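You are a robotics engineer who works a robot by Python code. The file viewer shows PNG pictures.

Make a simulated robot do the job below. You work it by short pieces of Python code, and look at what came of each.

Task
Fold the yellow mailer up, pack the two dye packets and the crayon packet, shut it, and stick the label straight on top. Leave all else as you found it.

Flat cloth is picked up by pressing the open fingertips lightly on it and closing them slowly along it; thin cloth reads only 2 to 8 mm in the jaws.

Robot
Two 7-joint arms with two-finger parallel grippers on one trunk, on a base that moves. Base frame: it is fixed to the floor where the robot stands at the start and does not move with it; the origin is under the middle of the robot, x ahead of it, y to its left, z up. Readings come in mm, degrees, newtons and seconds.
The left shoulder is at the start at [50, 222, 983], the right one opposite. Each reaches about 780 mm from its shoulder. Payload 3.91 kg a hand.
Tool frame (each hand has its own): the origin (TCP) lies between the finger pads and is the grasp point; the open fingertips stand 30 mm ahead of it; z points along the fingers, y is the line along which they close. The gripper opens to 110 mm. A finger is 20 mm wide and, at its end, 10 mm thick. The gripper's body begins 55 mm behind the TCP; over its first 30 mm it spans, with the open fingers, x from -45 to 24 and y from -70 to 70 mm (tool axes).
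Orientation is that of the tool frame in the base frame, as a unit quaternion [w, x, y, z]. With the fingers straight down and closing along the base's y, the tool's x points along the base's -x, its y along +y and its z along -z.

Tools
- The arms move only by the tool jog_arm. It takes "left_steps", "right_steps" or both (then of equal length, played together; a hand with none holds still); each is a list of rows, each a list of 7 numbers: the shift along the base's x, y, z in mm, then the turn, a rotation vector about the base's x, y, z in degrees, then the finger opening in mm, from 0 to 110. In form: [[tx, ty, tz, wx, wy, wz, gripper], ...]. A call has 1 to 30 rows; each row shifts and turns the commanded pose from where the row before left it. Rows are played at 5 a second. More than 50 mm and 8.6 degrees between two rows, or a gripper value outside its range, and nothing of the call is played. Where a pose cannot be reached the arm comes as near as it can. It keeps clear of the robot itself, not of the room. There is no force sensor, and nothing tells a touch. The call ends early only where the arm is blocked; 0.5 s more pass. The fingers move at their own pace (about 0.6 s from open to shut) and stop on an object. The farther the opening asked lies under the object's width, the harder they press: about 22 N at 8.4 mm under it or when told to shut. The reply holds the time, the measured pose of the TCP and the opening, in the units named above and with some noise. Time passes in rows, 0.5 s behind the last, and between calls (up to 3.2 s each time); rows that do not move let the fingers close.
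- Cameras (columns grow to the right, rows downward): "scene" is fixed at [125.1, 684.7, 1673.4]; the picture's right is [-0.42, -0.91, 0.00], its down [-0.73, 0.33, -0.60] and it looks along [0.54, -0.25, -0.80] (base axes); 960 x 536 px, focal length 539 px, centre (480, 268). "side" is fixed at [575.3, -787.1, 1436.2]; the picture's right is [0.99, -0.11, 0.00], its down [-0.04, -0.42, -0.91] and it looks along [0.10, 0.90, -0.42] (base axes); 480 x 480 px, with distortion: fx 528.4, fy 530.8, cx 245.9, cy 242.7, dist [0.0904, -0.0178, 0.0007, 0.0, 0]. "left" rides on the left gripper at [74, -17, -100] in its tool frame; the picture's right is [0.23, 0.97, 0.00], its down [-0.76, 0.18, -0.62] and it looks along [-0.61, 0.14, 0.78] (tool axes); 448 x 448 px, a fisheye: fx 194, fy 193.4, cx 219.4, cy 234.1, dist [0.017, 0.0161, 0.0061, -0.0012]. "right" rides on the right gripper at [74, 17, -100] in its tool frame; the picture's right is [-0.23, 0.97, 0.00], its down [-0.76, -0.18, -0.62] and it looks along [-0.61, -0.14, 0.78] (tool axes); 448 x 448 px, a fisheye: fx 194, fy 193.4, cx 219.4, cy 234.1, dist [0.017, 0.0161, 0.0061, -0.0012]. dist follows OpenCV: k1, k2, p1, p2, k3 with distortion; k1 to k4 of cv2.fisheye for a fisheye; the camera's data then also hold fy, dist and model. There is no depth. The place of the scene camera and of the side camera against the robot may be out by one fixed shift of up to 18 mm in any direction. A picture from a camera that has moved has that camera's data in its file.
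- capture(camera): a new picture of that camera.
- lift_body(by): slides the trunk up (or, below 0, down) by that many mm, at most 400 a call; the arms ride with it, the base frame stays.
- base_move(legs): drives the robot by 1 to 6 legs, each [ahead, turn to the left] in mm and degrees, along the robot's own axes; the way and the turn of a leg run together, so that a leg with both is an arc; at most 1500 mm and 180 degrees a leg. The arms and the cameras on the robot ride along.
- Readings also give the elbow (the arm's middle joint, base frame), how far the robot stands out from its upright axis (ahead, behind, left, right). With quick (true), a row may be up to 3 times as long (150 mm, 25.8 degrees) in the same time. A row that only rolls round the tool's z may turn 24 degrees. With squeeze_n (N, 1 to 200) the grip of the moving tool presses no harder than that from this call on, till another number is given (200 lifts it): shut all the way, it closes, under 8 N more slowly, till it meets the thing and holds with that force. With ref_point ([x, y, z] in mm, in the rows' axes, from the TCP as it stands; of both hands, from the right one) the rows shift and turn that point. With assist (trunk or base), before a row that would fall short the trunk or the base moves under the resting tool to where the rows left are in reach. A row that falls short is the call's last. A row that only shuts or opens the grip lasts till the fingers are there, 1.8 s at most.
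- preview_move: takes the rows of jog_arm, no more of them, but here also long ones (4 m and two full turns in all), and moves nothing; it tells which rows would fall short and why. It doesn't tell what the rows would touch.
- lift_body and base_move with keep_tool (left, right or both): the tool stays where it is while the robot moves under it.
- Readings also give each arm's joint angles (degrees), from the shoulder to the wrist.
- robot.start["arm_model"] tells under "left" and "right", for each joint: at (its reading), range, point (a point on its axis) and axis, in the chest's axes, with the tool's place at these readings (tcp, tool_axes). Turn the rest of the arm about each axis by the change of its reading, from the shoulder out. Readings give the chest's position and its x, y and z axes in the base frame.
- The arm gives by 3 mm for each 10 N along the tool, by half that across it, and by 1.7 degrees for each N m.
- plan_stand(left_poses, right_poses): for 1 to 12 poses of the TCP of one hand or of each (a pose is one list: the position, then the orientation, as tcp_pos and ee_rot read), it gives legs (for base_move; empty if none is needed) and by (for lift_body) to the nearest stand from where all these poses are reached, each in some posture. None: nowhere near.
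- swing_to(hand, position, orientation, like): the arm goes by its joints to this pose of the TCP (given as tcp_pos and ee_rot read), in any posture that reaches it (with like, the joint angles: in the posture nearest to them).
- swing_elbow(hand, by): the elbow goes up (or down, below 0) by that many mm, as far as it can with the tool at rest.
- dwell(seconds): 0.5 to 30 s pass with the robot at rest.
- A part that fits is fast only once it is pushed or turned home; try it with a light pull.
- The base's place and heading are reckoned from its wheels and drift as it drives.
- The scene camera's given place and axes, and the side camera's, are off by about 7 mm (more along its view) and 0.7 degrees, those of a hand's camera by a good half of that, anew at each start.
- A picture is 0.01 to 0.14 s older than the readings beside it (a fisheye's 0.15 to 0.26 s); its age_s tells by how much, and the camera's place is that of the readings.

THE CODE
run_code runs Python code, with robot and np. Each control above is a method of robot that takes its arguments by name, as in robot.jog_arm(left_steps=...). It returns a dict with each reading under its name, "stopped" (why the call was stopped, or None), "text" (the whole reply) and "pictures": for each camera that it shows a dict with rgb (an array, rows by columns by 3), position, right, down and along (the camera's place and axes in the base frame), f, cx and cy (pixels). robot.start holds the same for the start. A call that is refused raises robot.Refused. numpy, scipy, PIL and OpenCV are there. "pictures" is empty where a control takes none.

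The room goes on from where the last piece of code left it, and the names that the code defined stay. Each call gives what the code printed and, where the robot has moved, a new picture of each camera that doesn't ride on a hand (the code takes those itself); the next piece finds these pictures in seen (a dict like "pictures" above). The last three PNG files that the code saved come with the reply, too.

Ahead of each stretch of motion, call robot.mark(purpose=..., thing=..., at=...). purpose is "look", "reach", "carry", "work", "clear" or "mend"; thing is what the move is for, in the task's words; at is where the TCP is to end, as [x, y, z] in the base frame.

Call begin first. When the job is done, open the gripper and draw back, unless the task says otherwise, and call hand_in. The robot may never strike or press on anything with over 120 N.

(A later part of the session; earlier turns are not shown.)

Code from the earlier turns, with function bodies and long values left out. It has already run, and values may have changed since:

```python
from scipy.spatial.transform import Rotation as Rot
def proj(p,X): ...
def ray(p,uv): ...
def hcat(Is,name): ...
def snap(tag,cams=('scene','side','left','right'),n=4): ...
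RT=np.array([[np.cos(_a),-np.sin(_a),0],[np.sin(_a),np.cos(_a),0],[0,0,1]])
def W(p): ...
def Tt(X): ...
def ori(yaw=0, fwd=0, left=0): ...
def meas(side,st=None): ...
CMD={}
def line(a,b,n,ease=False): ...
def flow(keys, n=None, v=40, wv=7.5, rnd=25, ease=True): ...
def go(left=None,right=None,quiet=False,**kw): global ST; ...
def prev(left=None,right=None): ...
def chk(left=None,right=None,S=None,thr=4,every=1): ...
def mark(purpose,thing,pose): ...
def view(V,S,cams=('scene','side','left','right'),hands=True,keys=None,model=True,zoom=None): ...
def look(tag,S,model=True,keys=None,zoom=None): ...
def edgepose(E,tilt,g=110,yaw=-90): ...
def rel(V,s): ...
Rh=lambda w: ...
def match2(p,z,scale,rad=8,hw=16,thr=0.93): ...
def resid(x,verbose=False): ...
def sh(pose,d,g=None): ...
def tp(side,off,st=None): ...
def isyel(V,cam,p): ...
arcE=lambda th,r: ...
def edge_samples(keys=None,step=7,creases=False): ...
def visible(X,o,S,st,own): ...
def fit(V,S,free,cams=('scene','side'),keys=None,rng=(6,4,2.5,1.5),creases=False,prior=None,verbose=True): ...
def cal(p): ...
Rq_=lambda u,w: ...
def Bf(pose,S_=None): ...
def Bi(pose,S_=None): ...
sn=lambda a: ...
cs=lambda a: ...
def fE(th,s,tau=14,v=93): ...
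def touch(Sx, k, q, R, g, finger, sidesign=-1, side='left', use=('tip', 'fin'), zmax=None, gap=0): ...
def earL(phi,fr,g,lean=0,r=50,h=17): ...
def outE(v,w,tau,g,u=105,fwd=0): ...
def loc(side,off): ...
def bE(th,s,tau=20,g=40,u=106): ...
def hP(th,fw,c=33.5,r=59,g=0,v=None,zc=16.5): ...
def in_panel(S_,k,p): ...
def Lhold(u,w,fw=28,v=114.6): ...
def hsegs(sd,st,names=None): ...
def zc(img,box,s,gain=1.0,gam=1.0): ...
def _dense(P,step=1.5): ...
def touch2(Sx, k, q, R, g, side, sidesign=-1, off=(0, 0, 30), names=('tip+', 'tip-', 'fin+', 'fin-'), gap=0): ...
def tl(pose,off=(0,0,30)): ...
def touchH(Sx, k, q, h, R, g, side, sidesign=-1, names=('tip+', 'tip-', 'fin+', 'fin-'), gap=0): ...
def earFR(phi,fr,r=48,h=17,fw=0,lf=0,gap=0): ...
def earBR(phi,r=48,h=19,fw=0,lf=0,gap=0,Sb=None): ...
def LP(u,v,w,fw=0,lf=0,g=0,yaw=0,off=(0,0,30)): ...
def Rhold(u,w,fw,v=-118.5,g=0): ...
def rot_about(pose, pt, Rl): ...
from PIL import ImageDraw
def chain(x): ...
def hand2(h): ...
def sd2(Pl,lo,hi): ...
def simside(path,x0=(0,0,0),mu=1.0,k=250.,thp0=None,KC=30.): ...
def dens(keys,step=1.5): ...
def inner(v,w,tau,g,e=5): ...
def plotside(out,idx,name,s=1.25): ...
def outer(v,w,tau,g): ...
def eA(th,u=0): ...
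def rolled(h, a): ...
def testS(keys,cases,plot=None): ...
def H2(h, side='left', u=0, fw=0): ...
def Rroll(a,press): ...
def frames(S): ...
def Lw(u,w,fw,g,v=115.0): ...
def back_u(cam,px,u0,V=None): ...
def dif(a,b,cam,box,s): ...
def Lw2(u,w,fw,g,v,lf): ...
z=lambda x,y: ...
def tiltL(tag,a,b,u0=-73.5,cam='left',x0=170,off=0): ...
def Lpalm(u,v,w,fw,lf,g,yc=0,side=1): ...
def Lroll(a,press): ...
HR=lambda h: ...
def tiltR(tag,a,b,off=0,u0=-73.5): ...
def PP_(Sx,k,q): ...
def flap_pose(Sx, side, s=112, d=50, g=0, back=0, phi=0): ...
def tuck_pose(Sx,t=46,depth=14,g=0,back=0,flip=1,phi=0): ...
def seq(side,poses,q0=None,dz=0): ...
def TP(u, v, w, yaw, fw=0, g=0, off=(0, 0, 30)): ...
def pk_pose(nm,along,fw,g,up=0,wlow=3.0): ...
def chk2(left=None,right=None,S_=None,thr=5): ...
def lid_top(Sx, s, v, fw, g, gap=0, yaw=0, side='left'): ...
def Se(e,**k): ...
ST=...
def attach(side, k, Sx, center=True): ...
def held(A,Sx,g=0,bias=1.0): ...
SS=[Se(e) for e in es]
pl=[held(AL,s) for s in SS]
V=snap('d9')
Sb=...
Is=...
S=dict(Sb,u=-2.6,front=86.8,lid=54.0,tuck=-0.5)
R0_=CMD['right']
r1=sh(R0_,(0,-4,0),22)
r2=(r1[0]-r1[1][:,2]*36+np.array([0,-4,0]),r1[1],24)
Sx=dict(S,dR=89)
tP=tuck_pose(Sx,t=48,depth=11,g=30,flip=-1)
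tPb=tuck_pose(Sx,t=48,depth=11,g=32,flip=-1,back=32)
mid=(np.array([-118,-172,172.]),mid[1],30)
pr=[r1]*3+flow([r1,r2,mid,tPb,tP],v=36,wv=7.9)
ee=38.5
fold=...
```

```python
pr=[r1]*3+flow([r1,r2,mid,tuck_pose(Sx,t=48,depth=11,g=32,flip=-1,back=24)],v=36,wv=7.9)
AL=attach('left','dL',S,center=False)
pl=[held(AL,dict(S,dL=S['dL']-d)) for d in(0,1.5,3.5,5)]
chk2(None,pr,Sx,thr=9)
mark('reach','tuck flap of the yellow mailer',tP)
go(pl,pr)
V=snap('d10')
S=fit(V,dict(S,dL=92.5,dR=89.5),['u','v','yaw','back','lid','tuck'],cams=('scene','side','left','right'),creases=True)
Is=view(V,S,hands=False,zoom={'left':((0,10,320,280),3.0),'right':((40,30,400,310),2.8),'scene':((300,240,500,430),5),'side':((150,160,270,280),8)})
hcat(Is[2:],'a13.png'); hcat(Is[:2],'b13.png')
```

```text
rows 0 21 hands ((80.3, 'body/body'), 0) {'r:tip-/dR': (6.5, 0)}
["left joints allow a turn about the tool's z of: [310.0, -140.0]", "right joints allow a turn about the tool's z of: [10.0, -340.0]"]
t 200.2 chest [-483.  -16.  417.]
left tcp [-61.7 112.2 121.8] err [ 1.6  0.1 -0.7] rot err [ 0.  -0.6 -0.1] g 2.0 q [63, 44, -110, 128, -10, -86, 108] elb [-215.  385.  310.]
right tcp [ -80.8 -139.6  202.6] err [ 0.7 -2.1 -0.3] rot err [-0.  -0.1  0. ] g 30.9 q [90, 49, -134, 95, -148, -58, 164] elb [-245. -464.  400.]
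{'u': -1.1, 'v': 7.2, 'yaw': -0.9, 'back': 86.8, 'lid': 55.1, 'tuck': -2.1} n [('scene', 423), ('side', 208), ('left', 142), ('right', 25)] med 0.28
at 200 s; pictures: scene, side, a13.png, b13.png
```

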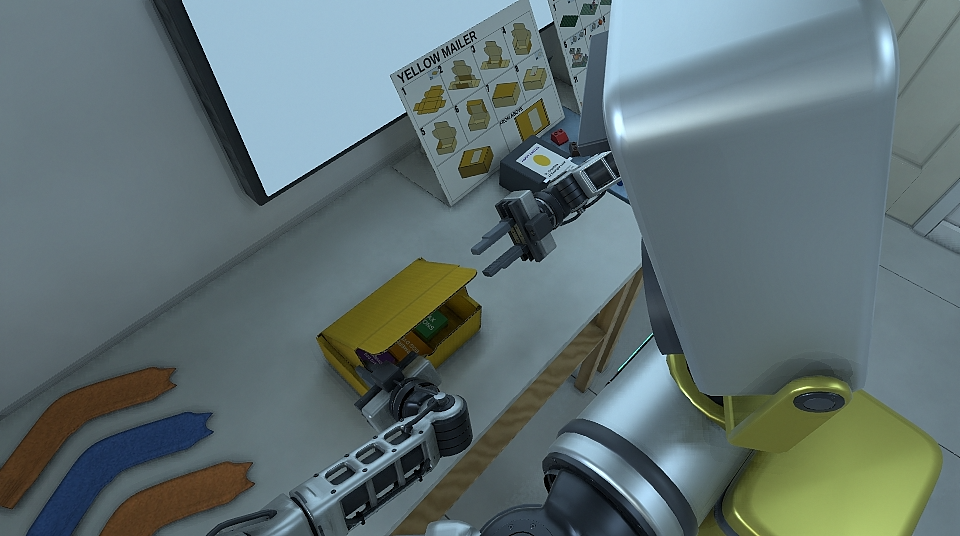

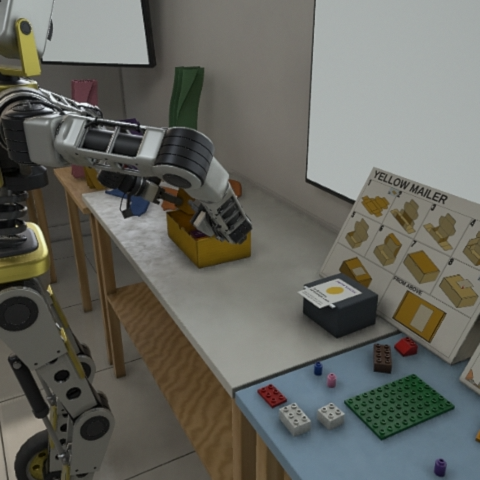

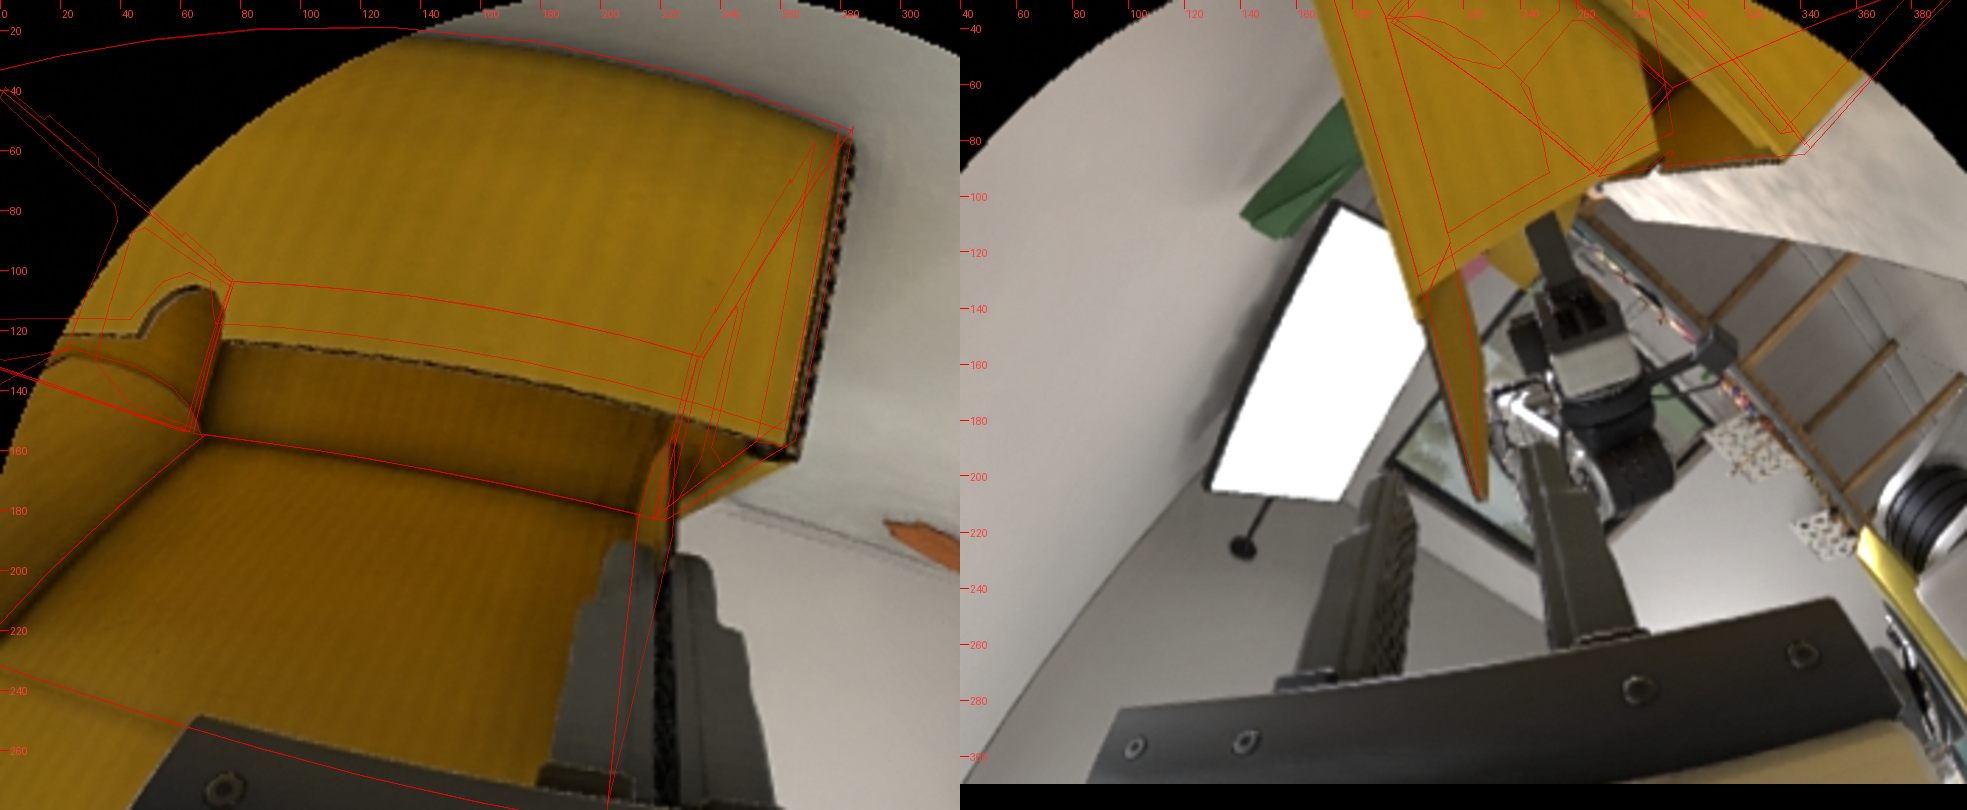

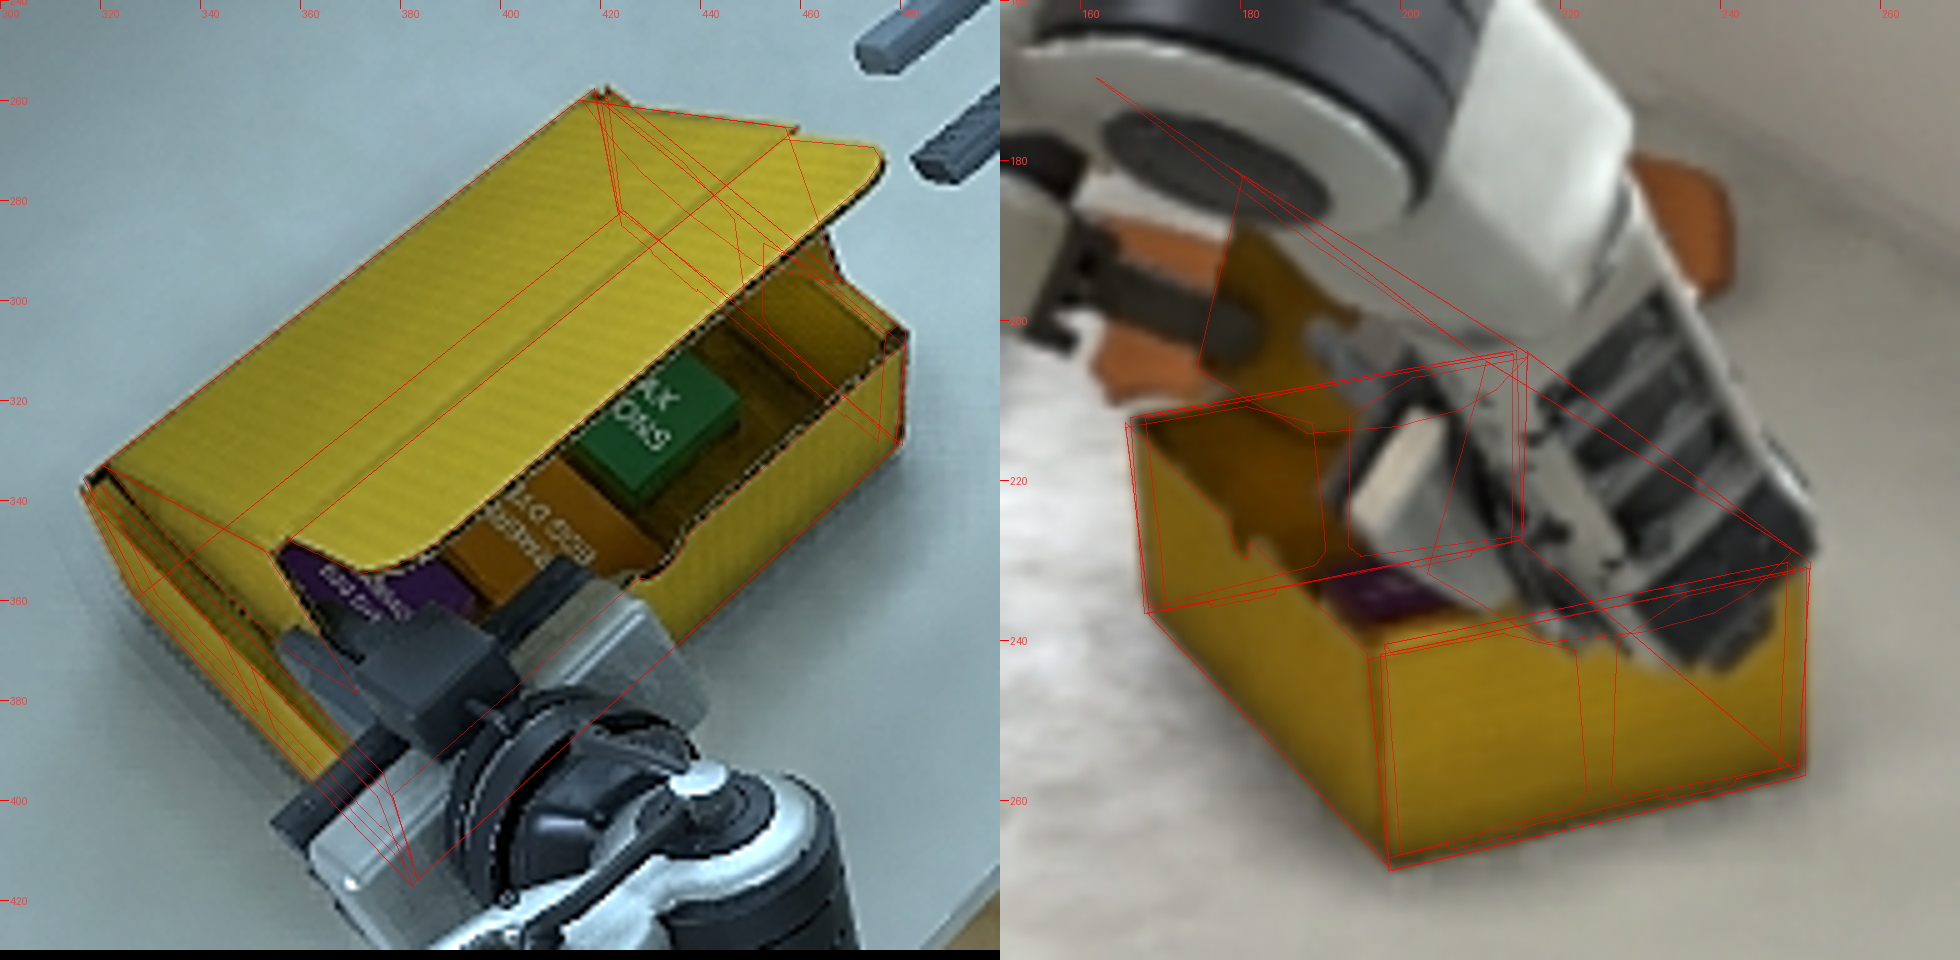

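```python
p=cal(V['right'])
def gridzoom(img,box,s,gain=1.3,step=10):
    I=zc(img,box,s,gain); d=ImageDraw.Draw(I,'RGBA')
    for x in range(int(np.ceil(box[0]/step)*step),box[2],step):
        d.line([((x-box[0])*s,0),((x-box[0])*s,I.size[1])],fill=(255,255,255,45)); d.text(((x-box[0])*s+2,2),str(x),fill=(255,0,0,255))
    for y in range(int(np.ceil(box[1]/step)*step),box[3],step):
        d.line([(0,(y-box[1])*s),(I.size[0],(y-box[1])*s)],fill=(255,255,255,45)); d.text((2,(y-box[1])*s+2),str(y),fill=(255,0,0,255))
    return I
def dots(I,box,s,p,pts,col=(0,255,255,255)):
    d=ImageDraw.Draw(I,'RGBA')
    for nm,X in pts.items():
        q=proj(p,W(np.array(X,float)))[0]; x,y=(q[0]-box[0])*s,(q[1]-box[1])*s
        d.ellipse([x-3,y-3,x+3,y+3],outline=col); d.text((x+5,y-5),nm,fill=col)
    return I
pts={'flapC':PP_(S,'dR',(274,-176.5,-1.35)),'flapR':PP_(S,'dR',(298,-108,-1.35)),'lidC':PP_(S,'lid',(304.3,-108,0)),'tuckR':PP_(S,'tuck',(304.3,-102,0)),'t54':PP_(S,'tuck',(358,-102,0)),'t66':PP_(S,'tuck',(370,-96,0)),'t72':PP_(S,'tuck',(376,-85,0)),'wallC':PP_(S,'oR',(-76.3,-196.5,-1.35)),'frontR':PP_(S,'front',(-154.3,-115.8,0)),'frontL':PP_(S,'front',(-154.3,115.8,0)),'tuckL':PP_(S,'tuck',(304.3,102,0))}
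m=meas('right')
for nm,o in {'f+a':(10,15.45,30),'f+b':(-10,15.45,30),'f-a':(10,-15.45,30),'f-b':(-10,-15.45,30),'f-c':(10,-25.45,30),'f-s':(10,-25.45,10),'f-s2':(10,-30.45,10)}.items(): pts[nm]=m[0]+m[1]@np.array(o,float)
box=(160,40,360,250)
dots(gridzoom(V['right']['rgb'],box,7),box,7,p,pts).save('a14.png')
print({k:proj(p,W(np.array(v)))[0].round(1).tolist() for k,v in pts.items()})
```

```text
{'flapC': [295.4, 77.2], 'flapR': [203.4, 129.1], 'lidC': [206.0, 137.2], 'tuckR': [206.6, 135.9], 't54': [221.6, 198.0], 't66': [224.3, 206.3], 't72': [225.3, 205.9], 'wallC': [341.6, 80.1], 'frontR': [341.7, 85.3], 'frontL': [268.0, 93.0], 'tuckL': [214.9, 116.9], 'f+a': [240.6, 187.7], 'f+b': [245.0, 210.1], 'f-a': [200.1, 196.1], 'f-b': [207.0, 217.5], 'f-c': [187.5, 198.9], 'f-s': [183.5, 213.0], 'f-s2': [176.7, 214.5]}
at 200 s; pictures: a14.png
```

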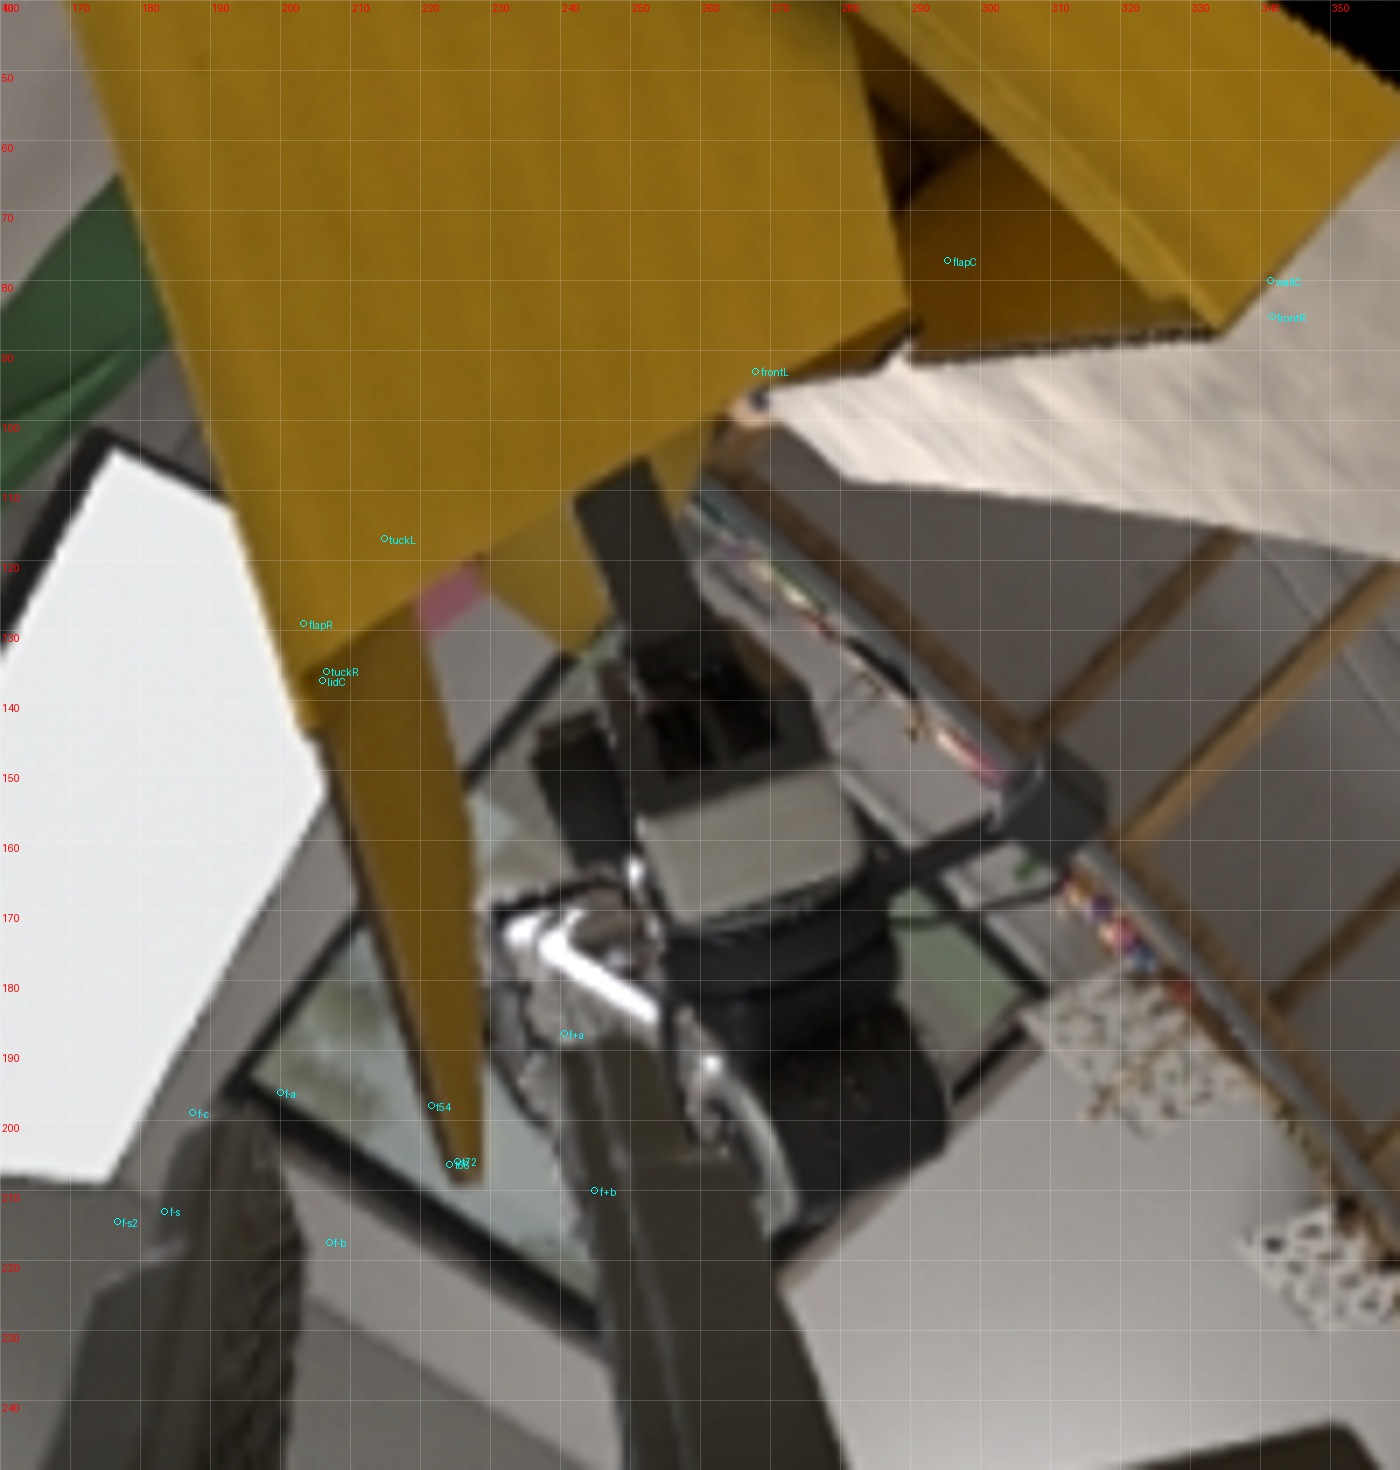

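```python
from scipy.optimize import least_squares
obs={'flapC':(289.8,83.5),'lidC':(204.5,144.5),'flapR':(203,137),'wallC':(335,86.2),'t66':(225.5,209.5)}
def res(x,px=(0,0)):
    return np.concatenate([proj(p,W(np.array(pts[k])+x))[0]+px-np.array(o) for k,o in obs.items()])
for px in((0,0),(-2,1.5)):
    r=least_squares(res,np.zeros(3),kwargs=dict(px=np.array(px))); print(px,'table',r.x.round(1),'tool',(m[1].T@r.x).round(1),r.fun.round(1))
Rk,tk=frames(S)['tuck']; print('tip in tuck frame',(Rk.T@(m[0]+m[1][:,2]*30-tk)-[304.3,0,0]).round(1))
# fingers as seen by the scene camera
ps=cal(V['scene']); box=(455,235,515,290)
dots(gridzoom(V['scene']['rgb'],box,16,1.5,5),box,16,ps,{k:pts[k] for k in('f+a','f+b','f-a','f-b','f-c','t54','t66','t72','lidC')},col=(255,0,0,255)).save('a15.png')
```

```text
(0, 0) table [-2.2  4.2  5. ] tool [-5.  -2.4  4.2] [ 1.2  1.5  0.4 -1.2 -0.6 -1.4  0.6  1.4 -2.7 -0.5]
(-2, 1.5) table [-2.6  4.5  3.1] tool [-4.1 -0.7  4.4] [ 1.3  1.6  0.4 -1.4 -0.5 -1.6  0.6  1.6 -3.1 -0.3]
tip in tuck frame [  50.1 -118.1    1.9]
at 200 s; pictures: a15.png
```

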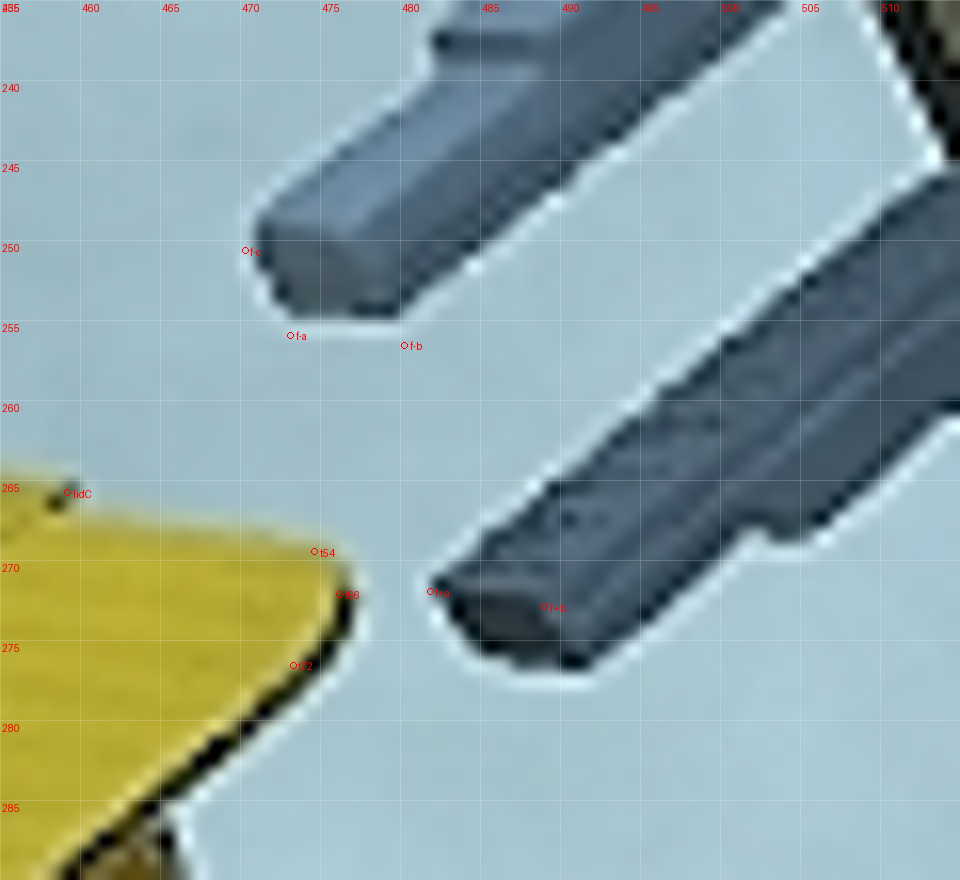

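```python
R0_=CMD['right']; L0_=CMD['left']
r1=(R0_[0]+R0_[1][:,2]*30,R0_[1],30)
pr=flow([R0_,r1],n=4); pr=pr[:-1]+[sh(r1,(0,0,0),20)]+[sh(r1,(0,0,0),0)]*4
l1=sh(L0_,(0,2,0),22); l2=(l1[0]-l1[1][:,2]*36+np.array([0,6,0]),l1[1],24)
Sx=dict(S,dL=89.5,dR=89.5)
lt=lid_top(Sx,92,25,5,56,gap=3)
pl=[L0_]*8+[l1]*3+flow([l1,l2,(np.array([-90,182,165.]),ori(0,40,0),30),(np.array([-25,150,205.]),ori(0,14,0),44),sh(lt,(8,22,26)),lt],v=38,wv=7.9)
chk2(pl[8:],pr[-1:],Sx,thr=12); prev(pl,pr)
print(np.array([tl(p) for p in pl[10:]]).tolist())
```

```text
rows 15 1 hands ((74.5, 'body/tip-'), 14) {'l:tip+/dL': (7.2, 0), 'l:fin+/dL': (8.8, 0), 'l:tip-/dL': (4.0, 9), 'l:tip-/lid': (3.7, 14), 'l:tip-/tuck': (10.4, 9), 'l:fin-/tuck': (10.8, 9), 'l:tip+/lid': (3.7, 14), 'r:tip+/tuck': (1.0, 0), 'r:tip-/tuck': (-2.8, 0), 'r:fin+/tuck': (3.7, 0), 'r:fin-/tuck': (3.2, 0)}
every row is in reach
[[-38.1, 106.0, 107.2], [-56.5, 110.0, 118.2], [-69.7, 126.9, 129.3], [-71.0, 151.2, 135.8], [-68.7, 168.3, 143.1], [-55.1, 163.7, 152.2], [-39.3, 154.5, 162.2], [-23.8, 144.0, 171.9], [-8.9, 119.5, 174.6], [5.6, 86.3, 172.8], [18.0, 53.9, 168.5], [18.0, 33.4, 154.6], [15.1, 25.0, 144.7]]
at 200 s; pictures: scene, side
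```

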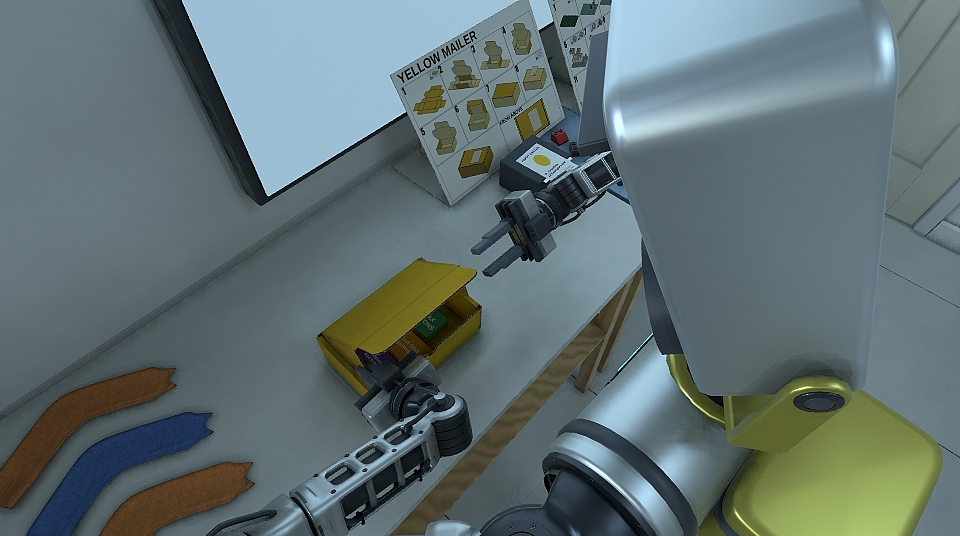

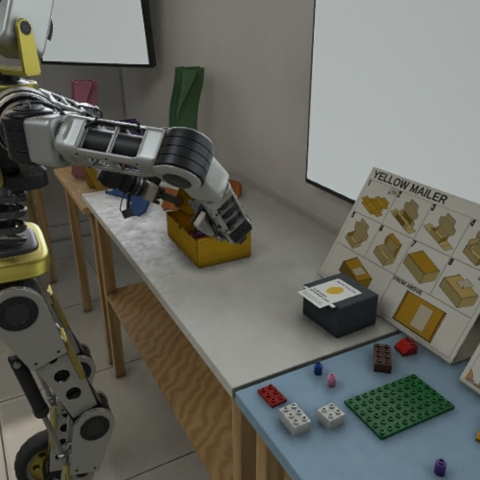

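```python
pl=[l1]*3+flow([l1,l2,(np.array([-88,186,168.]),ori(0,40,0),30),(np.array([-22,162,222.]),ori(0,14,0),44),sh(lt,(8,22,32)),lt],v=38,wv=7.9)
chk2(pl,pr[-1:],Sx,thr=14)
mark('reach','tuck flap of the yellow mailer',pr[-1])
go(None,pr)
if 1.2<ST['right_gripper_width']<4.5:
    mark('reach','lid of the yellow mailer',lt)
    go(pl,None)
V=snap('d11')
S=fit(V,dict(S,dL=89.5,dR=89.5),['u','v','yaw','back','lid','tuck'],cams=('scene','side','left','right'),creases=True)
Is=view(V,S,hands=False,zoom={'left':((0,10,448,300),2.3),'right':((120,30,400,290),2.8),'scene':((300,220,520,430),4.5),'side':((150,160,270,280),8)})
hcat(Is[2:],'a16.png'); hcat(Is[:2],'b16.png')
p=cal(V['right']); m=meas('right')
pts={'flapC':PP_(S,'dR',(274,-176.5,-1.35)),'flapR':PP_(S,'dR',(298,-108,-1.35)),'lidC':PP_(S,'lid',(304.3,-108,0)),'tuckR':PP_(S,'tuck',(304.3,-102,0)),'t38':PP_(S,'tuck',(342.3,-102,0)),'wallC':PP_(S,'oR',(-76.3,-196.5,-1.35)),'frontR':PP_(S,'front',(-154.3,-115.8,0))}
for nm,o in {'f+a':(10,1.35,30),'f+c':(10,11.35,30),'f-c':(10,-11.35,30),'f+s':(10,11.35,10),'f+s2':(10,16.35,10),'d10':(10,0,20)}.items(): pts[nm]=m[0]+m[1]@np.array(o,float)
box=(160,60,380,250)
dots(gridzoom(V['right']['rgb'],box,7),box,7,p,pts).save('c16.png')
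Rk,tk=frames(S)['tuck']; print('tip in tuck frame',(Rk.T@(m[0]+m[1][:,2]*30-tk)-[304.3,0,0]).round(1))
```

```text
rows 16 1 hands ((74.5, 'body/tip-'), 15) {'l:tip+/dL': (7.2, 0), 'l:tip-/dL': (9.9, 3), 'l:fin+/dL': (8.8, 0), 'l:fin-/dL': (12.6, 0), 'l:tip+/lid': (3.7, 15), 'l:tip-/lid': (3.7, 15), 'r:tip+/tuck': (1.0, 0), 'r:tip-/tuck': (-2.8, 0), 'r:fin+/tuck': (3.7, 0), 'r:fin-/tuck': (3.2, 0)}
["right joints allow a turn about the tool's z of: [20.0, -340.0]"]
t 202.2 chest [-483.  -16.  417.]
left tcp [-61.6 112.1 121.9] err [ 1.7  0.1 -0.6] rot err [-0.  -0.5 -0.1] g 2.0 q [63, 44, -110, 128, -10, -86, 108] elb [-215.  385.  310.]
right tcp [ -79.3 -109.3  202.7] err [ 1.3 -1.8 -0.2] rot err [-0.  -0.1  0. ] g 2.0 q [89, 45, -132, 96, -145, -54, 162] elb [-232. -451.  400.]
["left joints allow a turn about the tool's z of: [230.0, -110.0]"]
t 205.9 chest [-483.  -16.  420.]
left tcp [ 12.3  34.8 173.6] err [ 0.5  2.8 -1. ] rot err [ 0.2  0.1 -0.3] g 55.3 q [85, 23, -94, 86, 82, -82, 66] elb [-139.  288.  397.]
right tcp [ -79.5 -109.   202.4] err [ 1.1 -1.5 -0.5] rot err [-0.1 -0.3 -0.1] g 2.0 q [88, 45, -132, 96, -145, -54, 162] elb [-233. -451.  400.]
{'u': -0.9, 'v': 7.3, 'yaw': -1.1, 'back': 86.4, 'lid': 55.5, 'tuck': -1.6} n [('scene', 378), ('side', 237), ('left', 107), ('right', 48)] med 0.25
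tip in tuck frame [ 49.8 -87.7   1.3]
at 206 s; pictures: scene, side, a16.png, b16.png, c16.png
```

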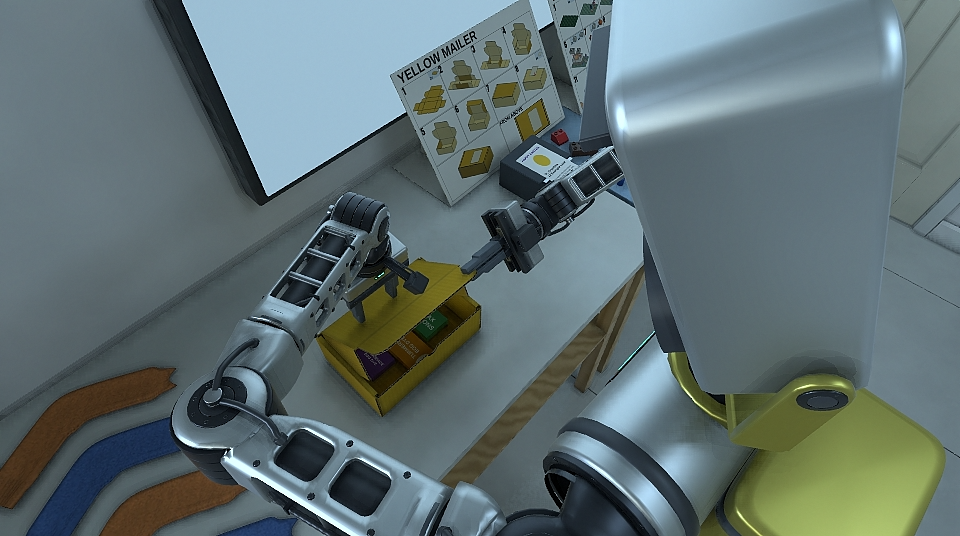

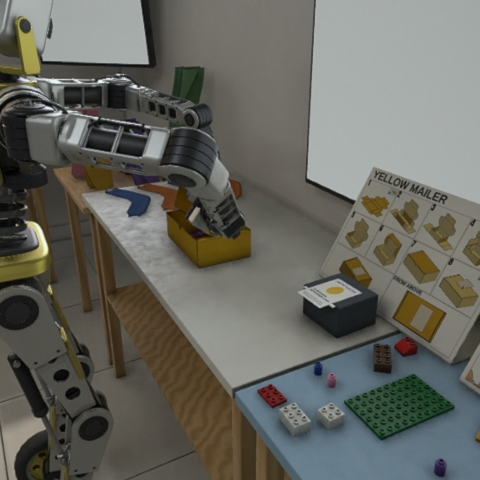

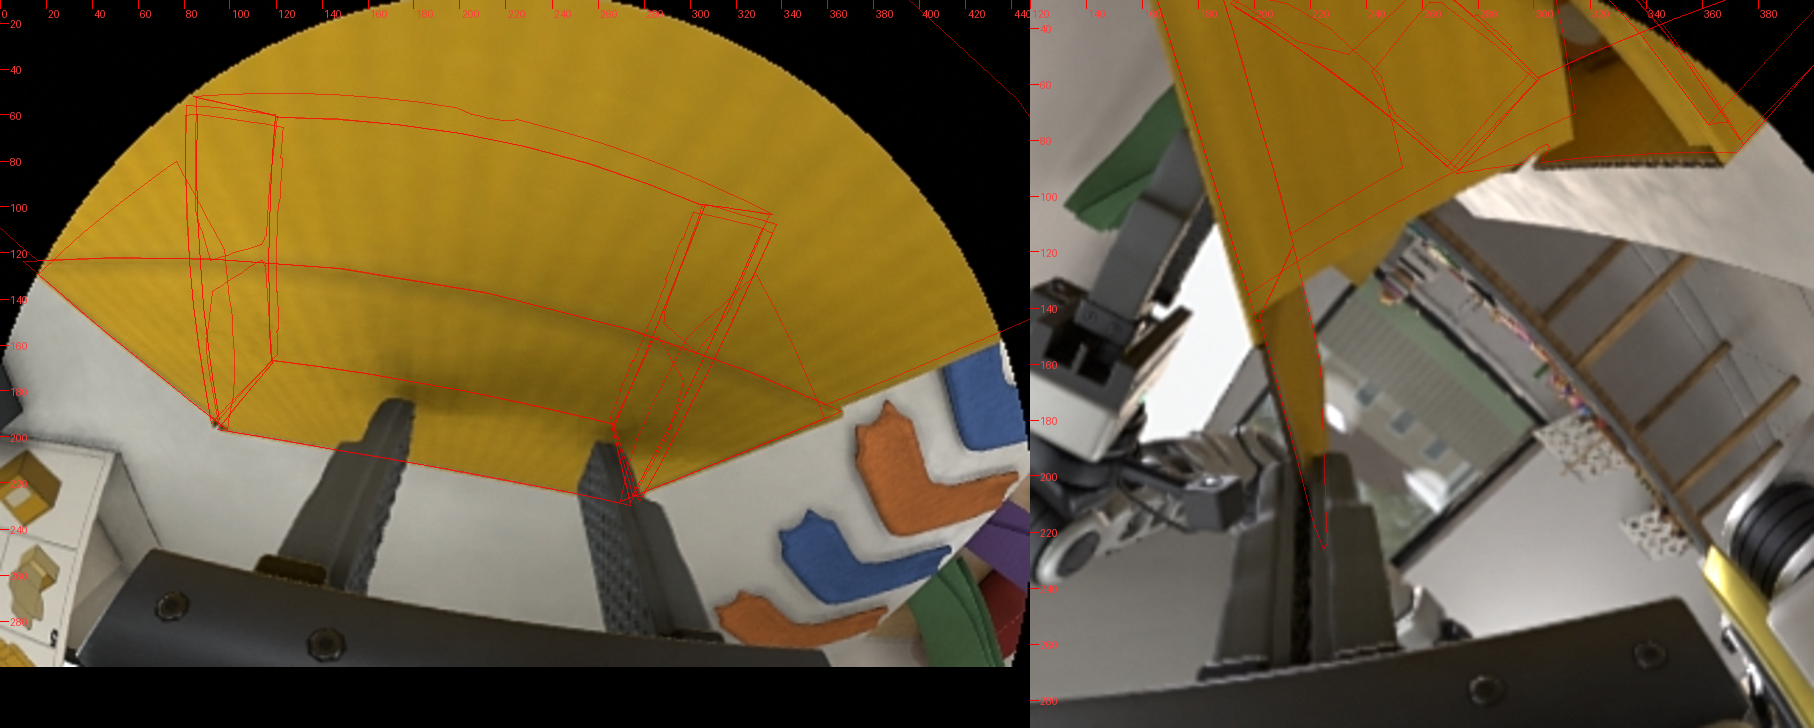

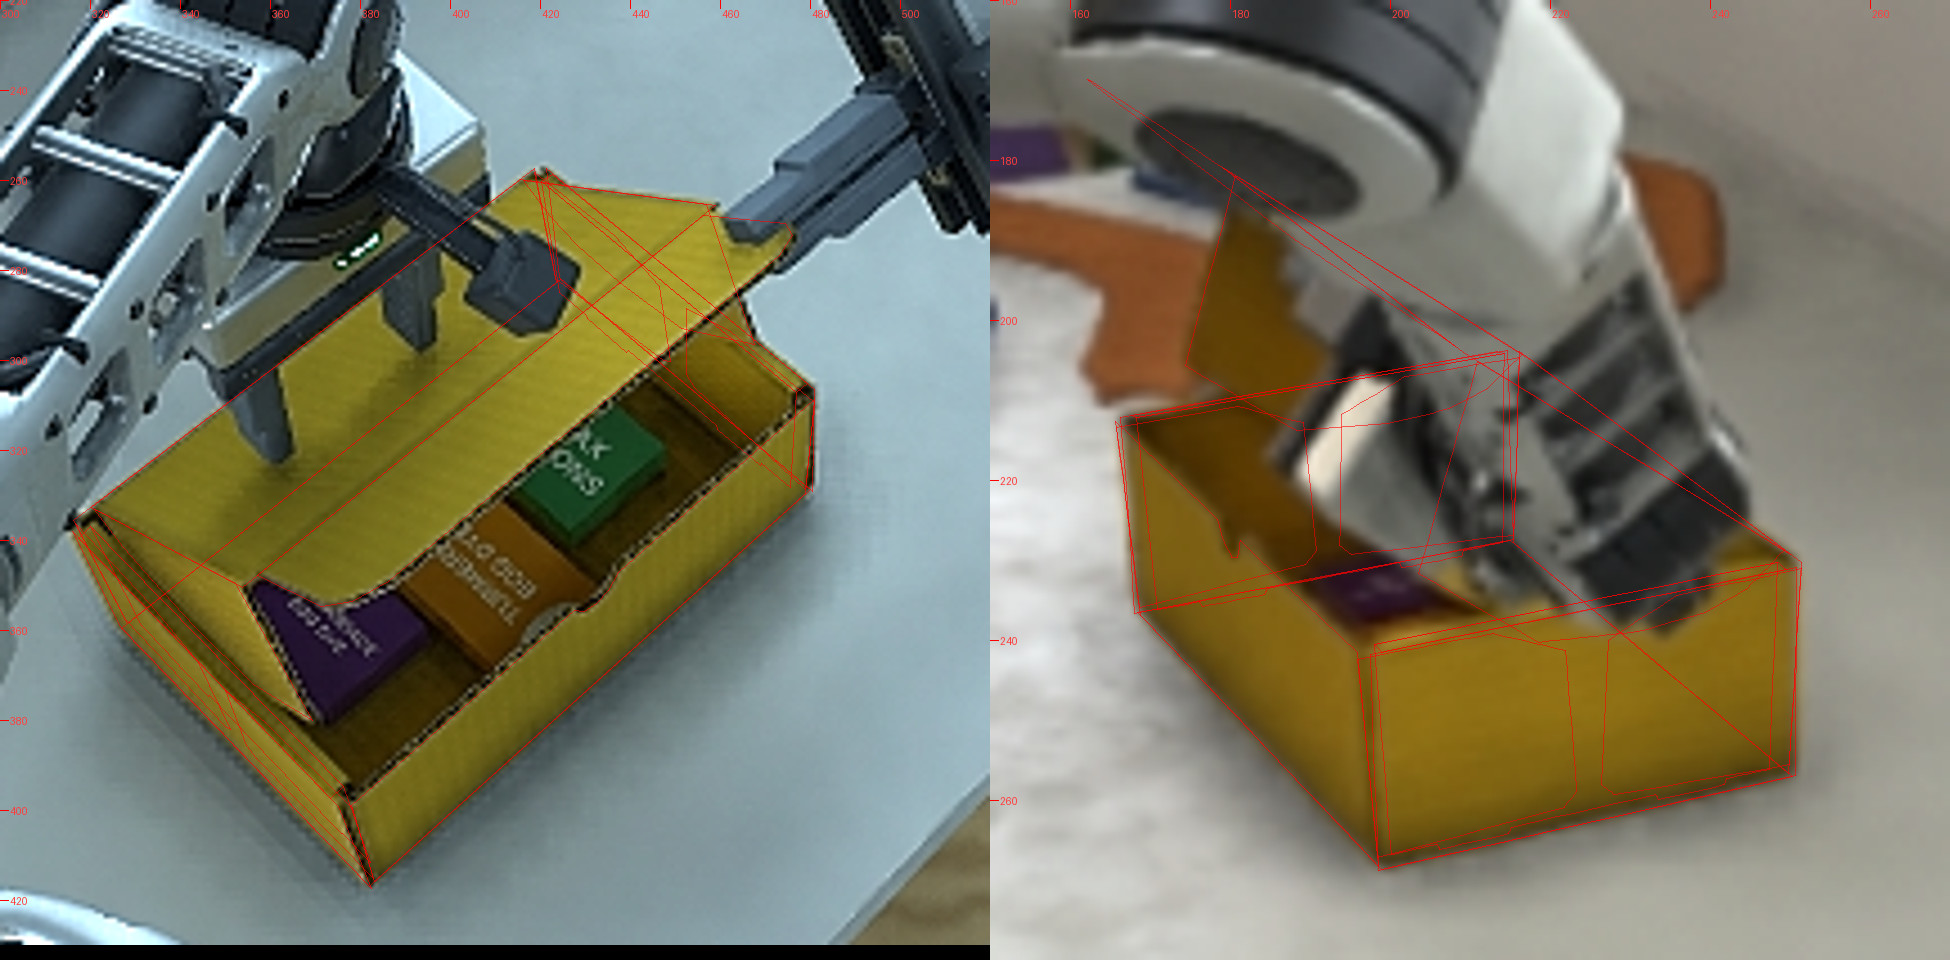

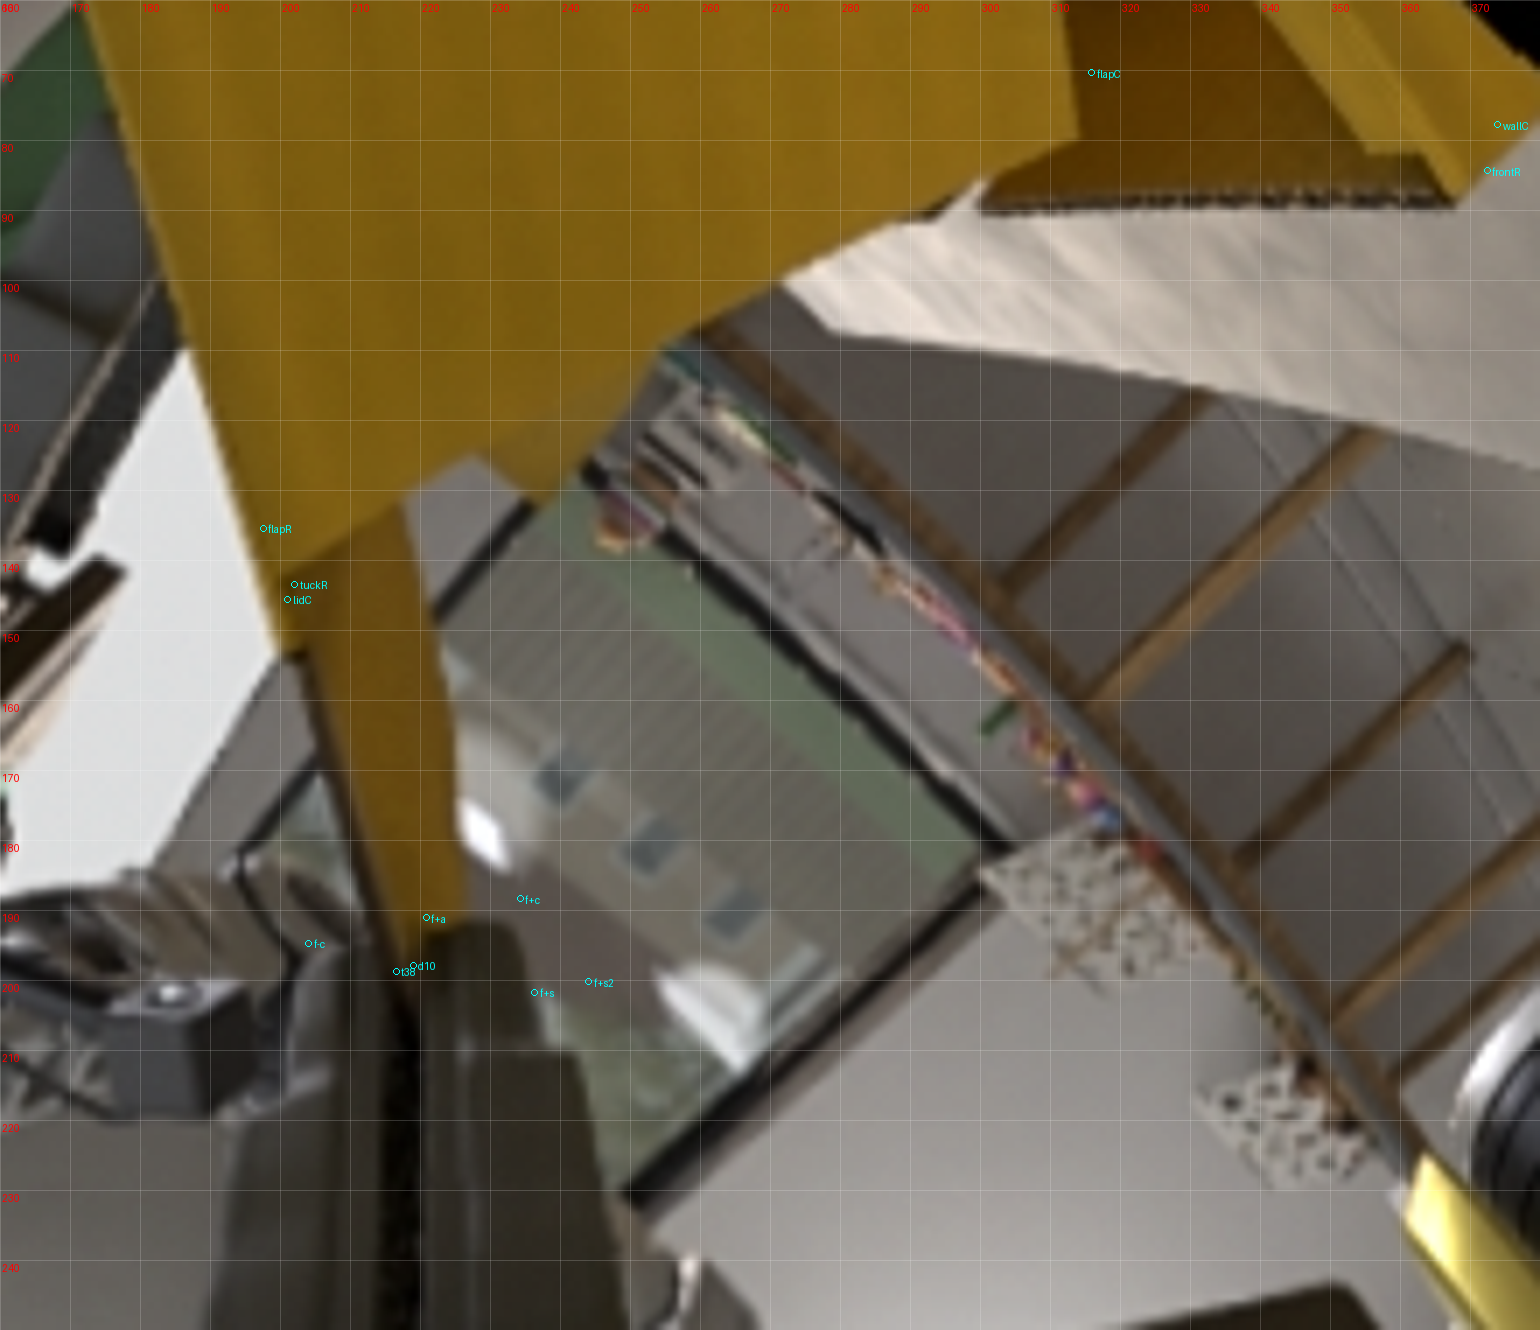

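```python
ps=cal(V['scene']); Rk,tk=frames(S)['tuck']
def on_panel(p,uv,Sx,k,n=0):
    Rk,tk=frames(Sx)[k]; o,d=ray(p,uv); o=Tt(o); d=RT.T@d if True else d
    o=Rk.T@(o-tk); d=Rk.T@d; return o+d*(n-o[2])/d[2]
for uv in((461.7,272.3),(468.3,273.6),(458.7,265.3),(476.3,271.5)): print(uv,(on_panel(ps,uv,S,'tuck',-1.35)-[304.3,0,0]).round(1))
AR=attach('right','tuck',S,center=True); print(AR['p']-[304.3,0,0],AR['bias'])
AR['p'][0]-=2.3; Rk,tk=frames(S)['tuck']; AR['bias']=CMD['right'][0]-(Rk@AR['p']+tk)
e0=180-S['back']-S['lid']; print('e0',e0)
th=[1,6,13,20.5,28,35.5,43,50.5,58,65,71.5,77.5,83,88,92,94]
es=[e0]*8+list(np.linspace(e0,30,9)[1:])
SS=[Se(e,tuck=t) for t,e in zip(th,es)]
pr=[held(AR,s) for s in SS]
bL=CMD['left'][0]-meas('left')[0]; print('bL',bL.round(1))
pl=[sh(lid_top(s,92,28,5,56,gap=2),bL) for s in SS]
chk2(pl,pr,SS,thr=10); prev(pl,pr)
print(max(np.degrees(Rot.from_matrix(b[1]@a[1].T).magnitude()) for a,b in zip(pr,pr[1:])), (pl[0][0]-CMD['left'][0]).round(1))
```

```text
(461.7, 272.3) [ 32.4 -90.9  -1.4]
(468.3, 273.6) [ 53.3 -89.6  -1.4]
(458.7, 265.3) [   1.2 -107.4   -1.4]
(476.3, 271.5) [ 66.8 -96.6  -1.4]
[  50.1 -117.7    0.1] [-1.1  1.5  0.5]
e0 38.05
bL [-0.5 -2.8  1. ]
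rows 16 16 hands ((75.7, 'body/tip-'), 0) {'l:tip+/lid': (3.1, 0), 'l:tip-/lid': (3.1, 0), 'r:tip+/tuck': (-4.6, 14), 'r:tip-/tuck': (-2.3, 0), 'r:fin+/tuck': (3.4, 3), 'r:fin-/tuck': (3.4, 0), 'r:fin+/dR': (3.2, 15), 'r:tip+/dR': (9.6, 15)}
every row is in reach
8.506250000000037 [-0.3  0.3  0.2]
at 206 s; pictures: scene, side
```

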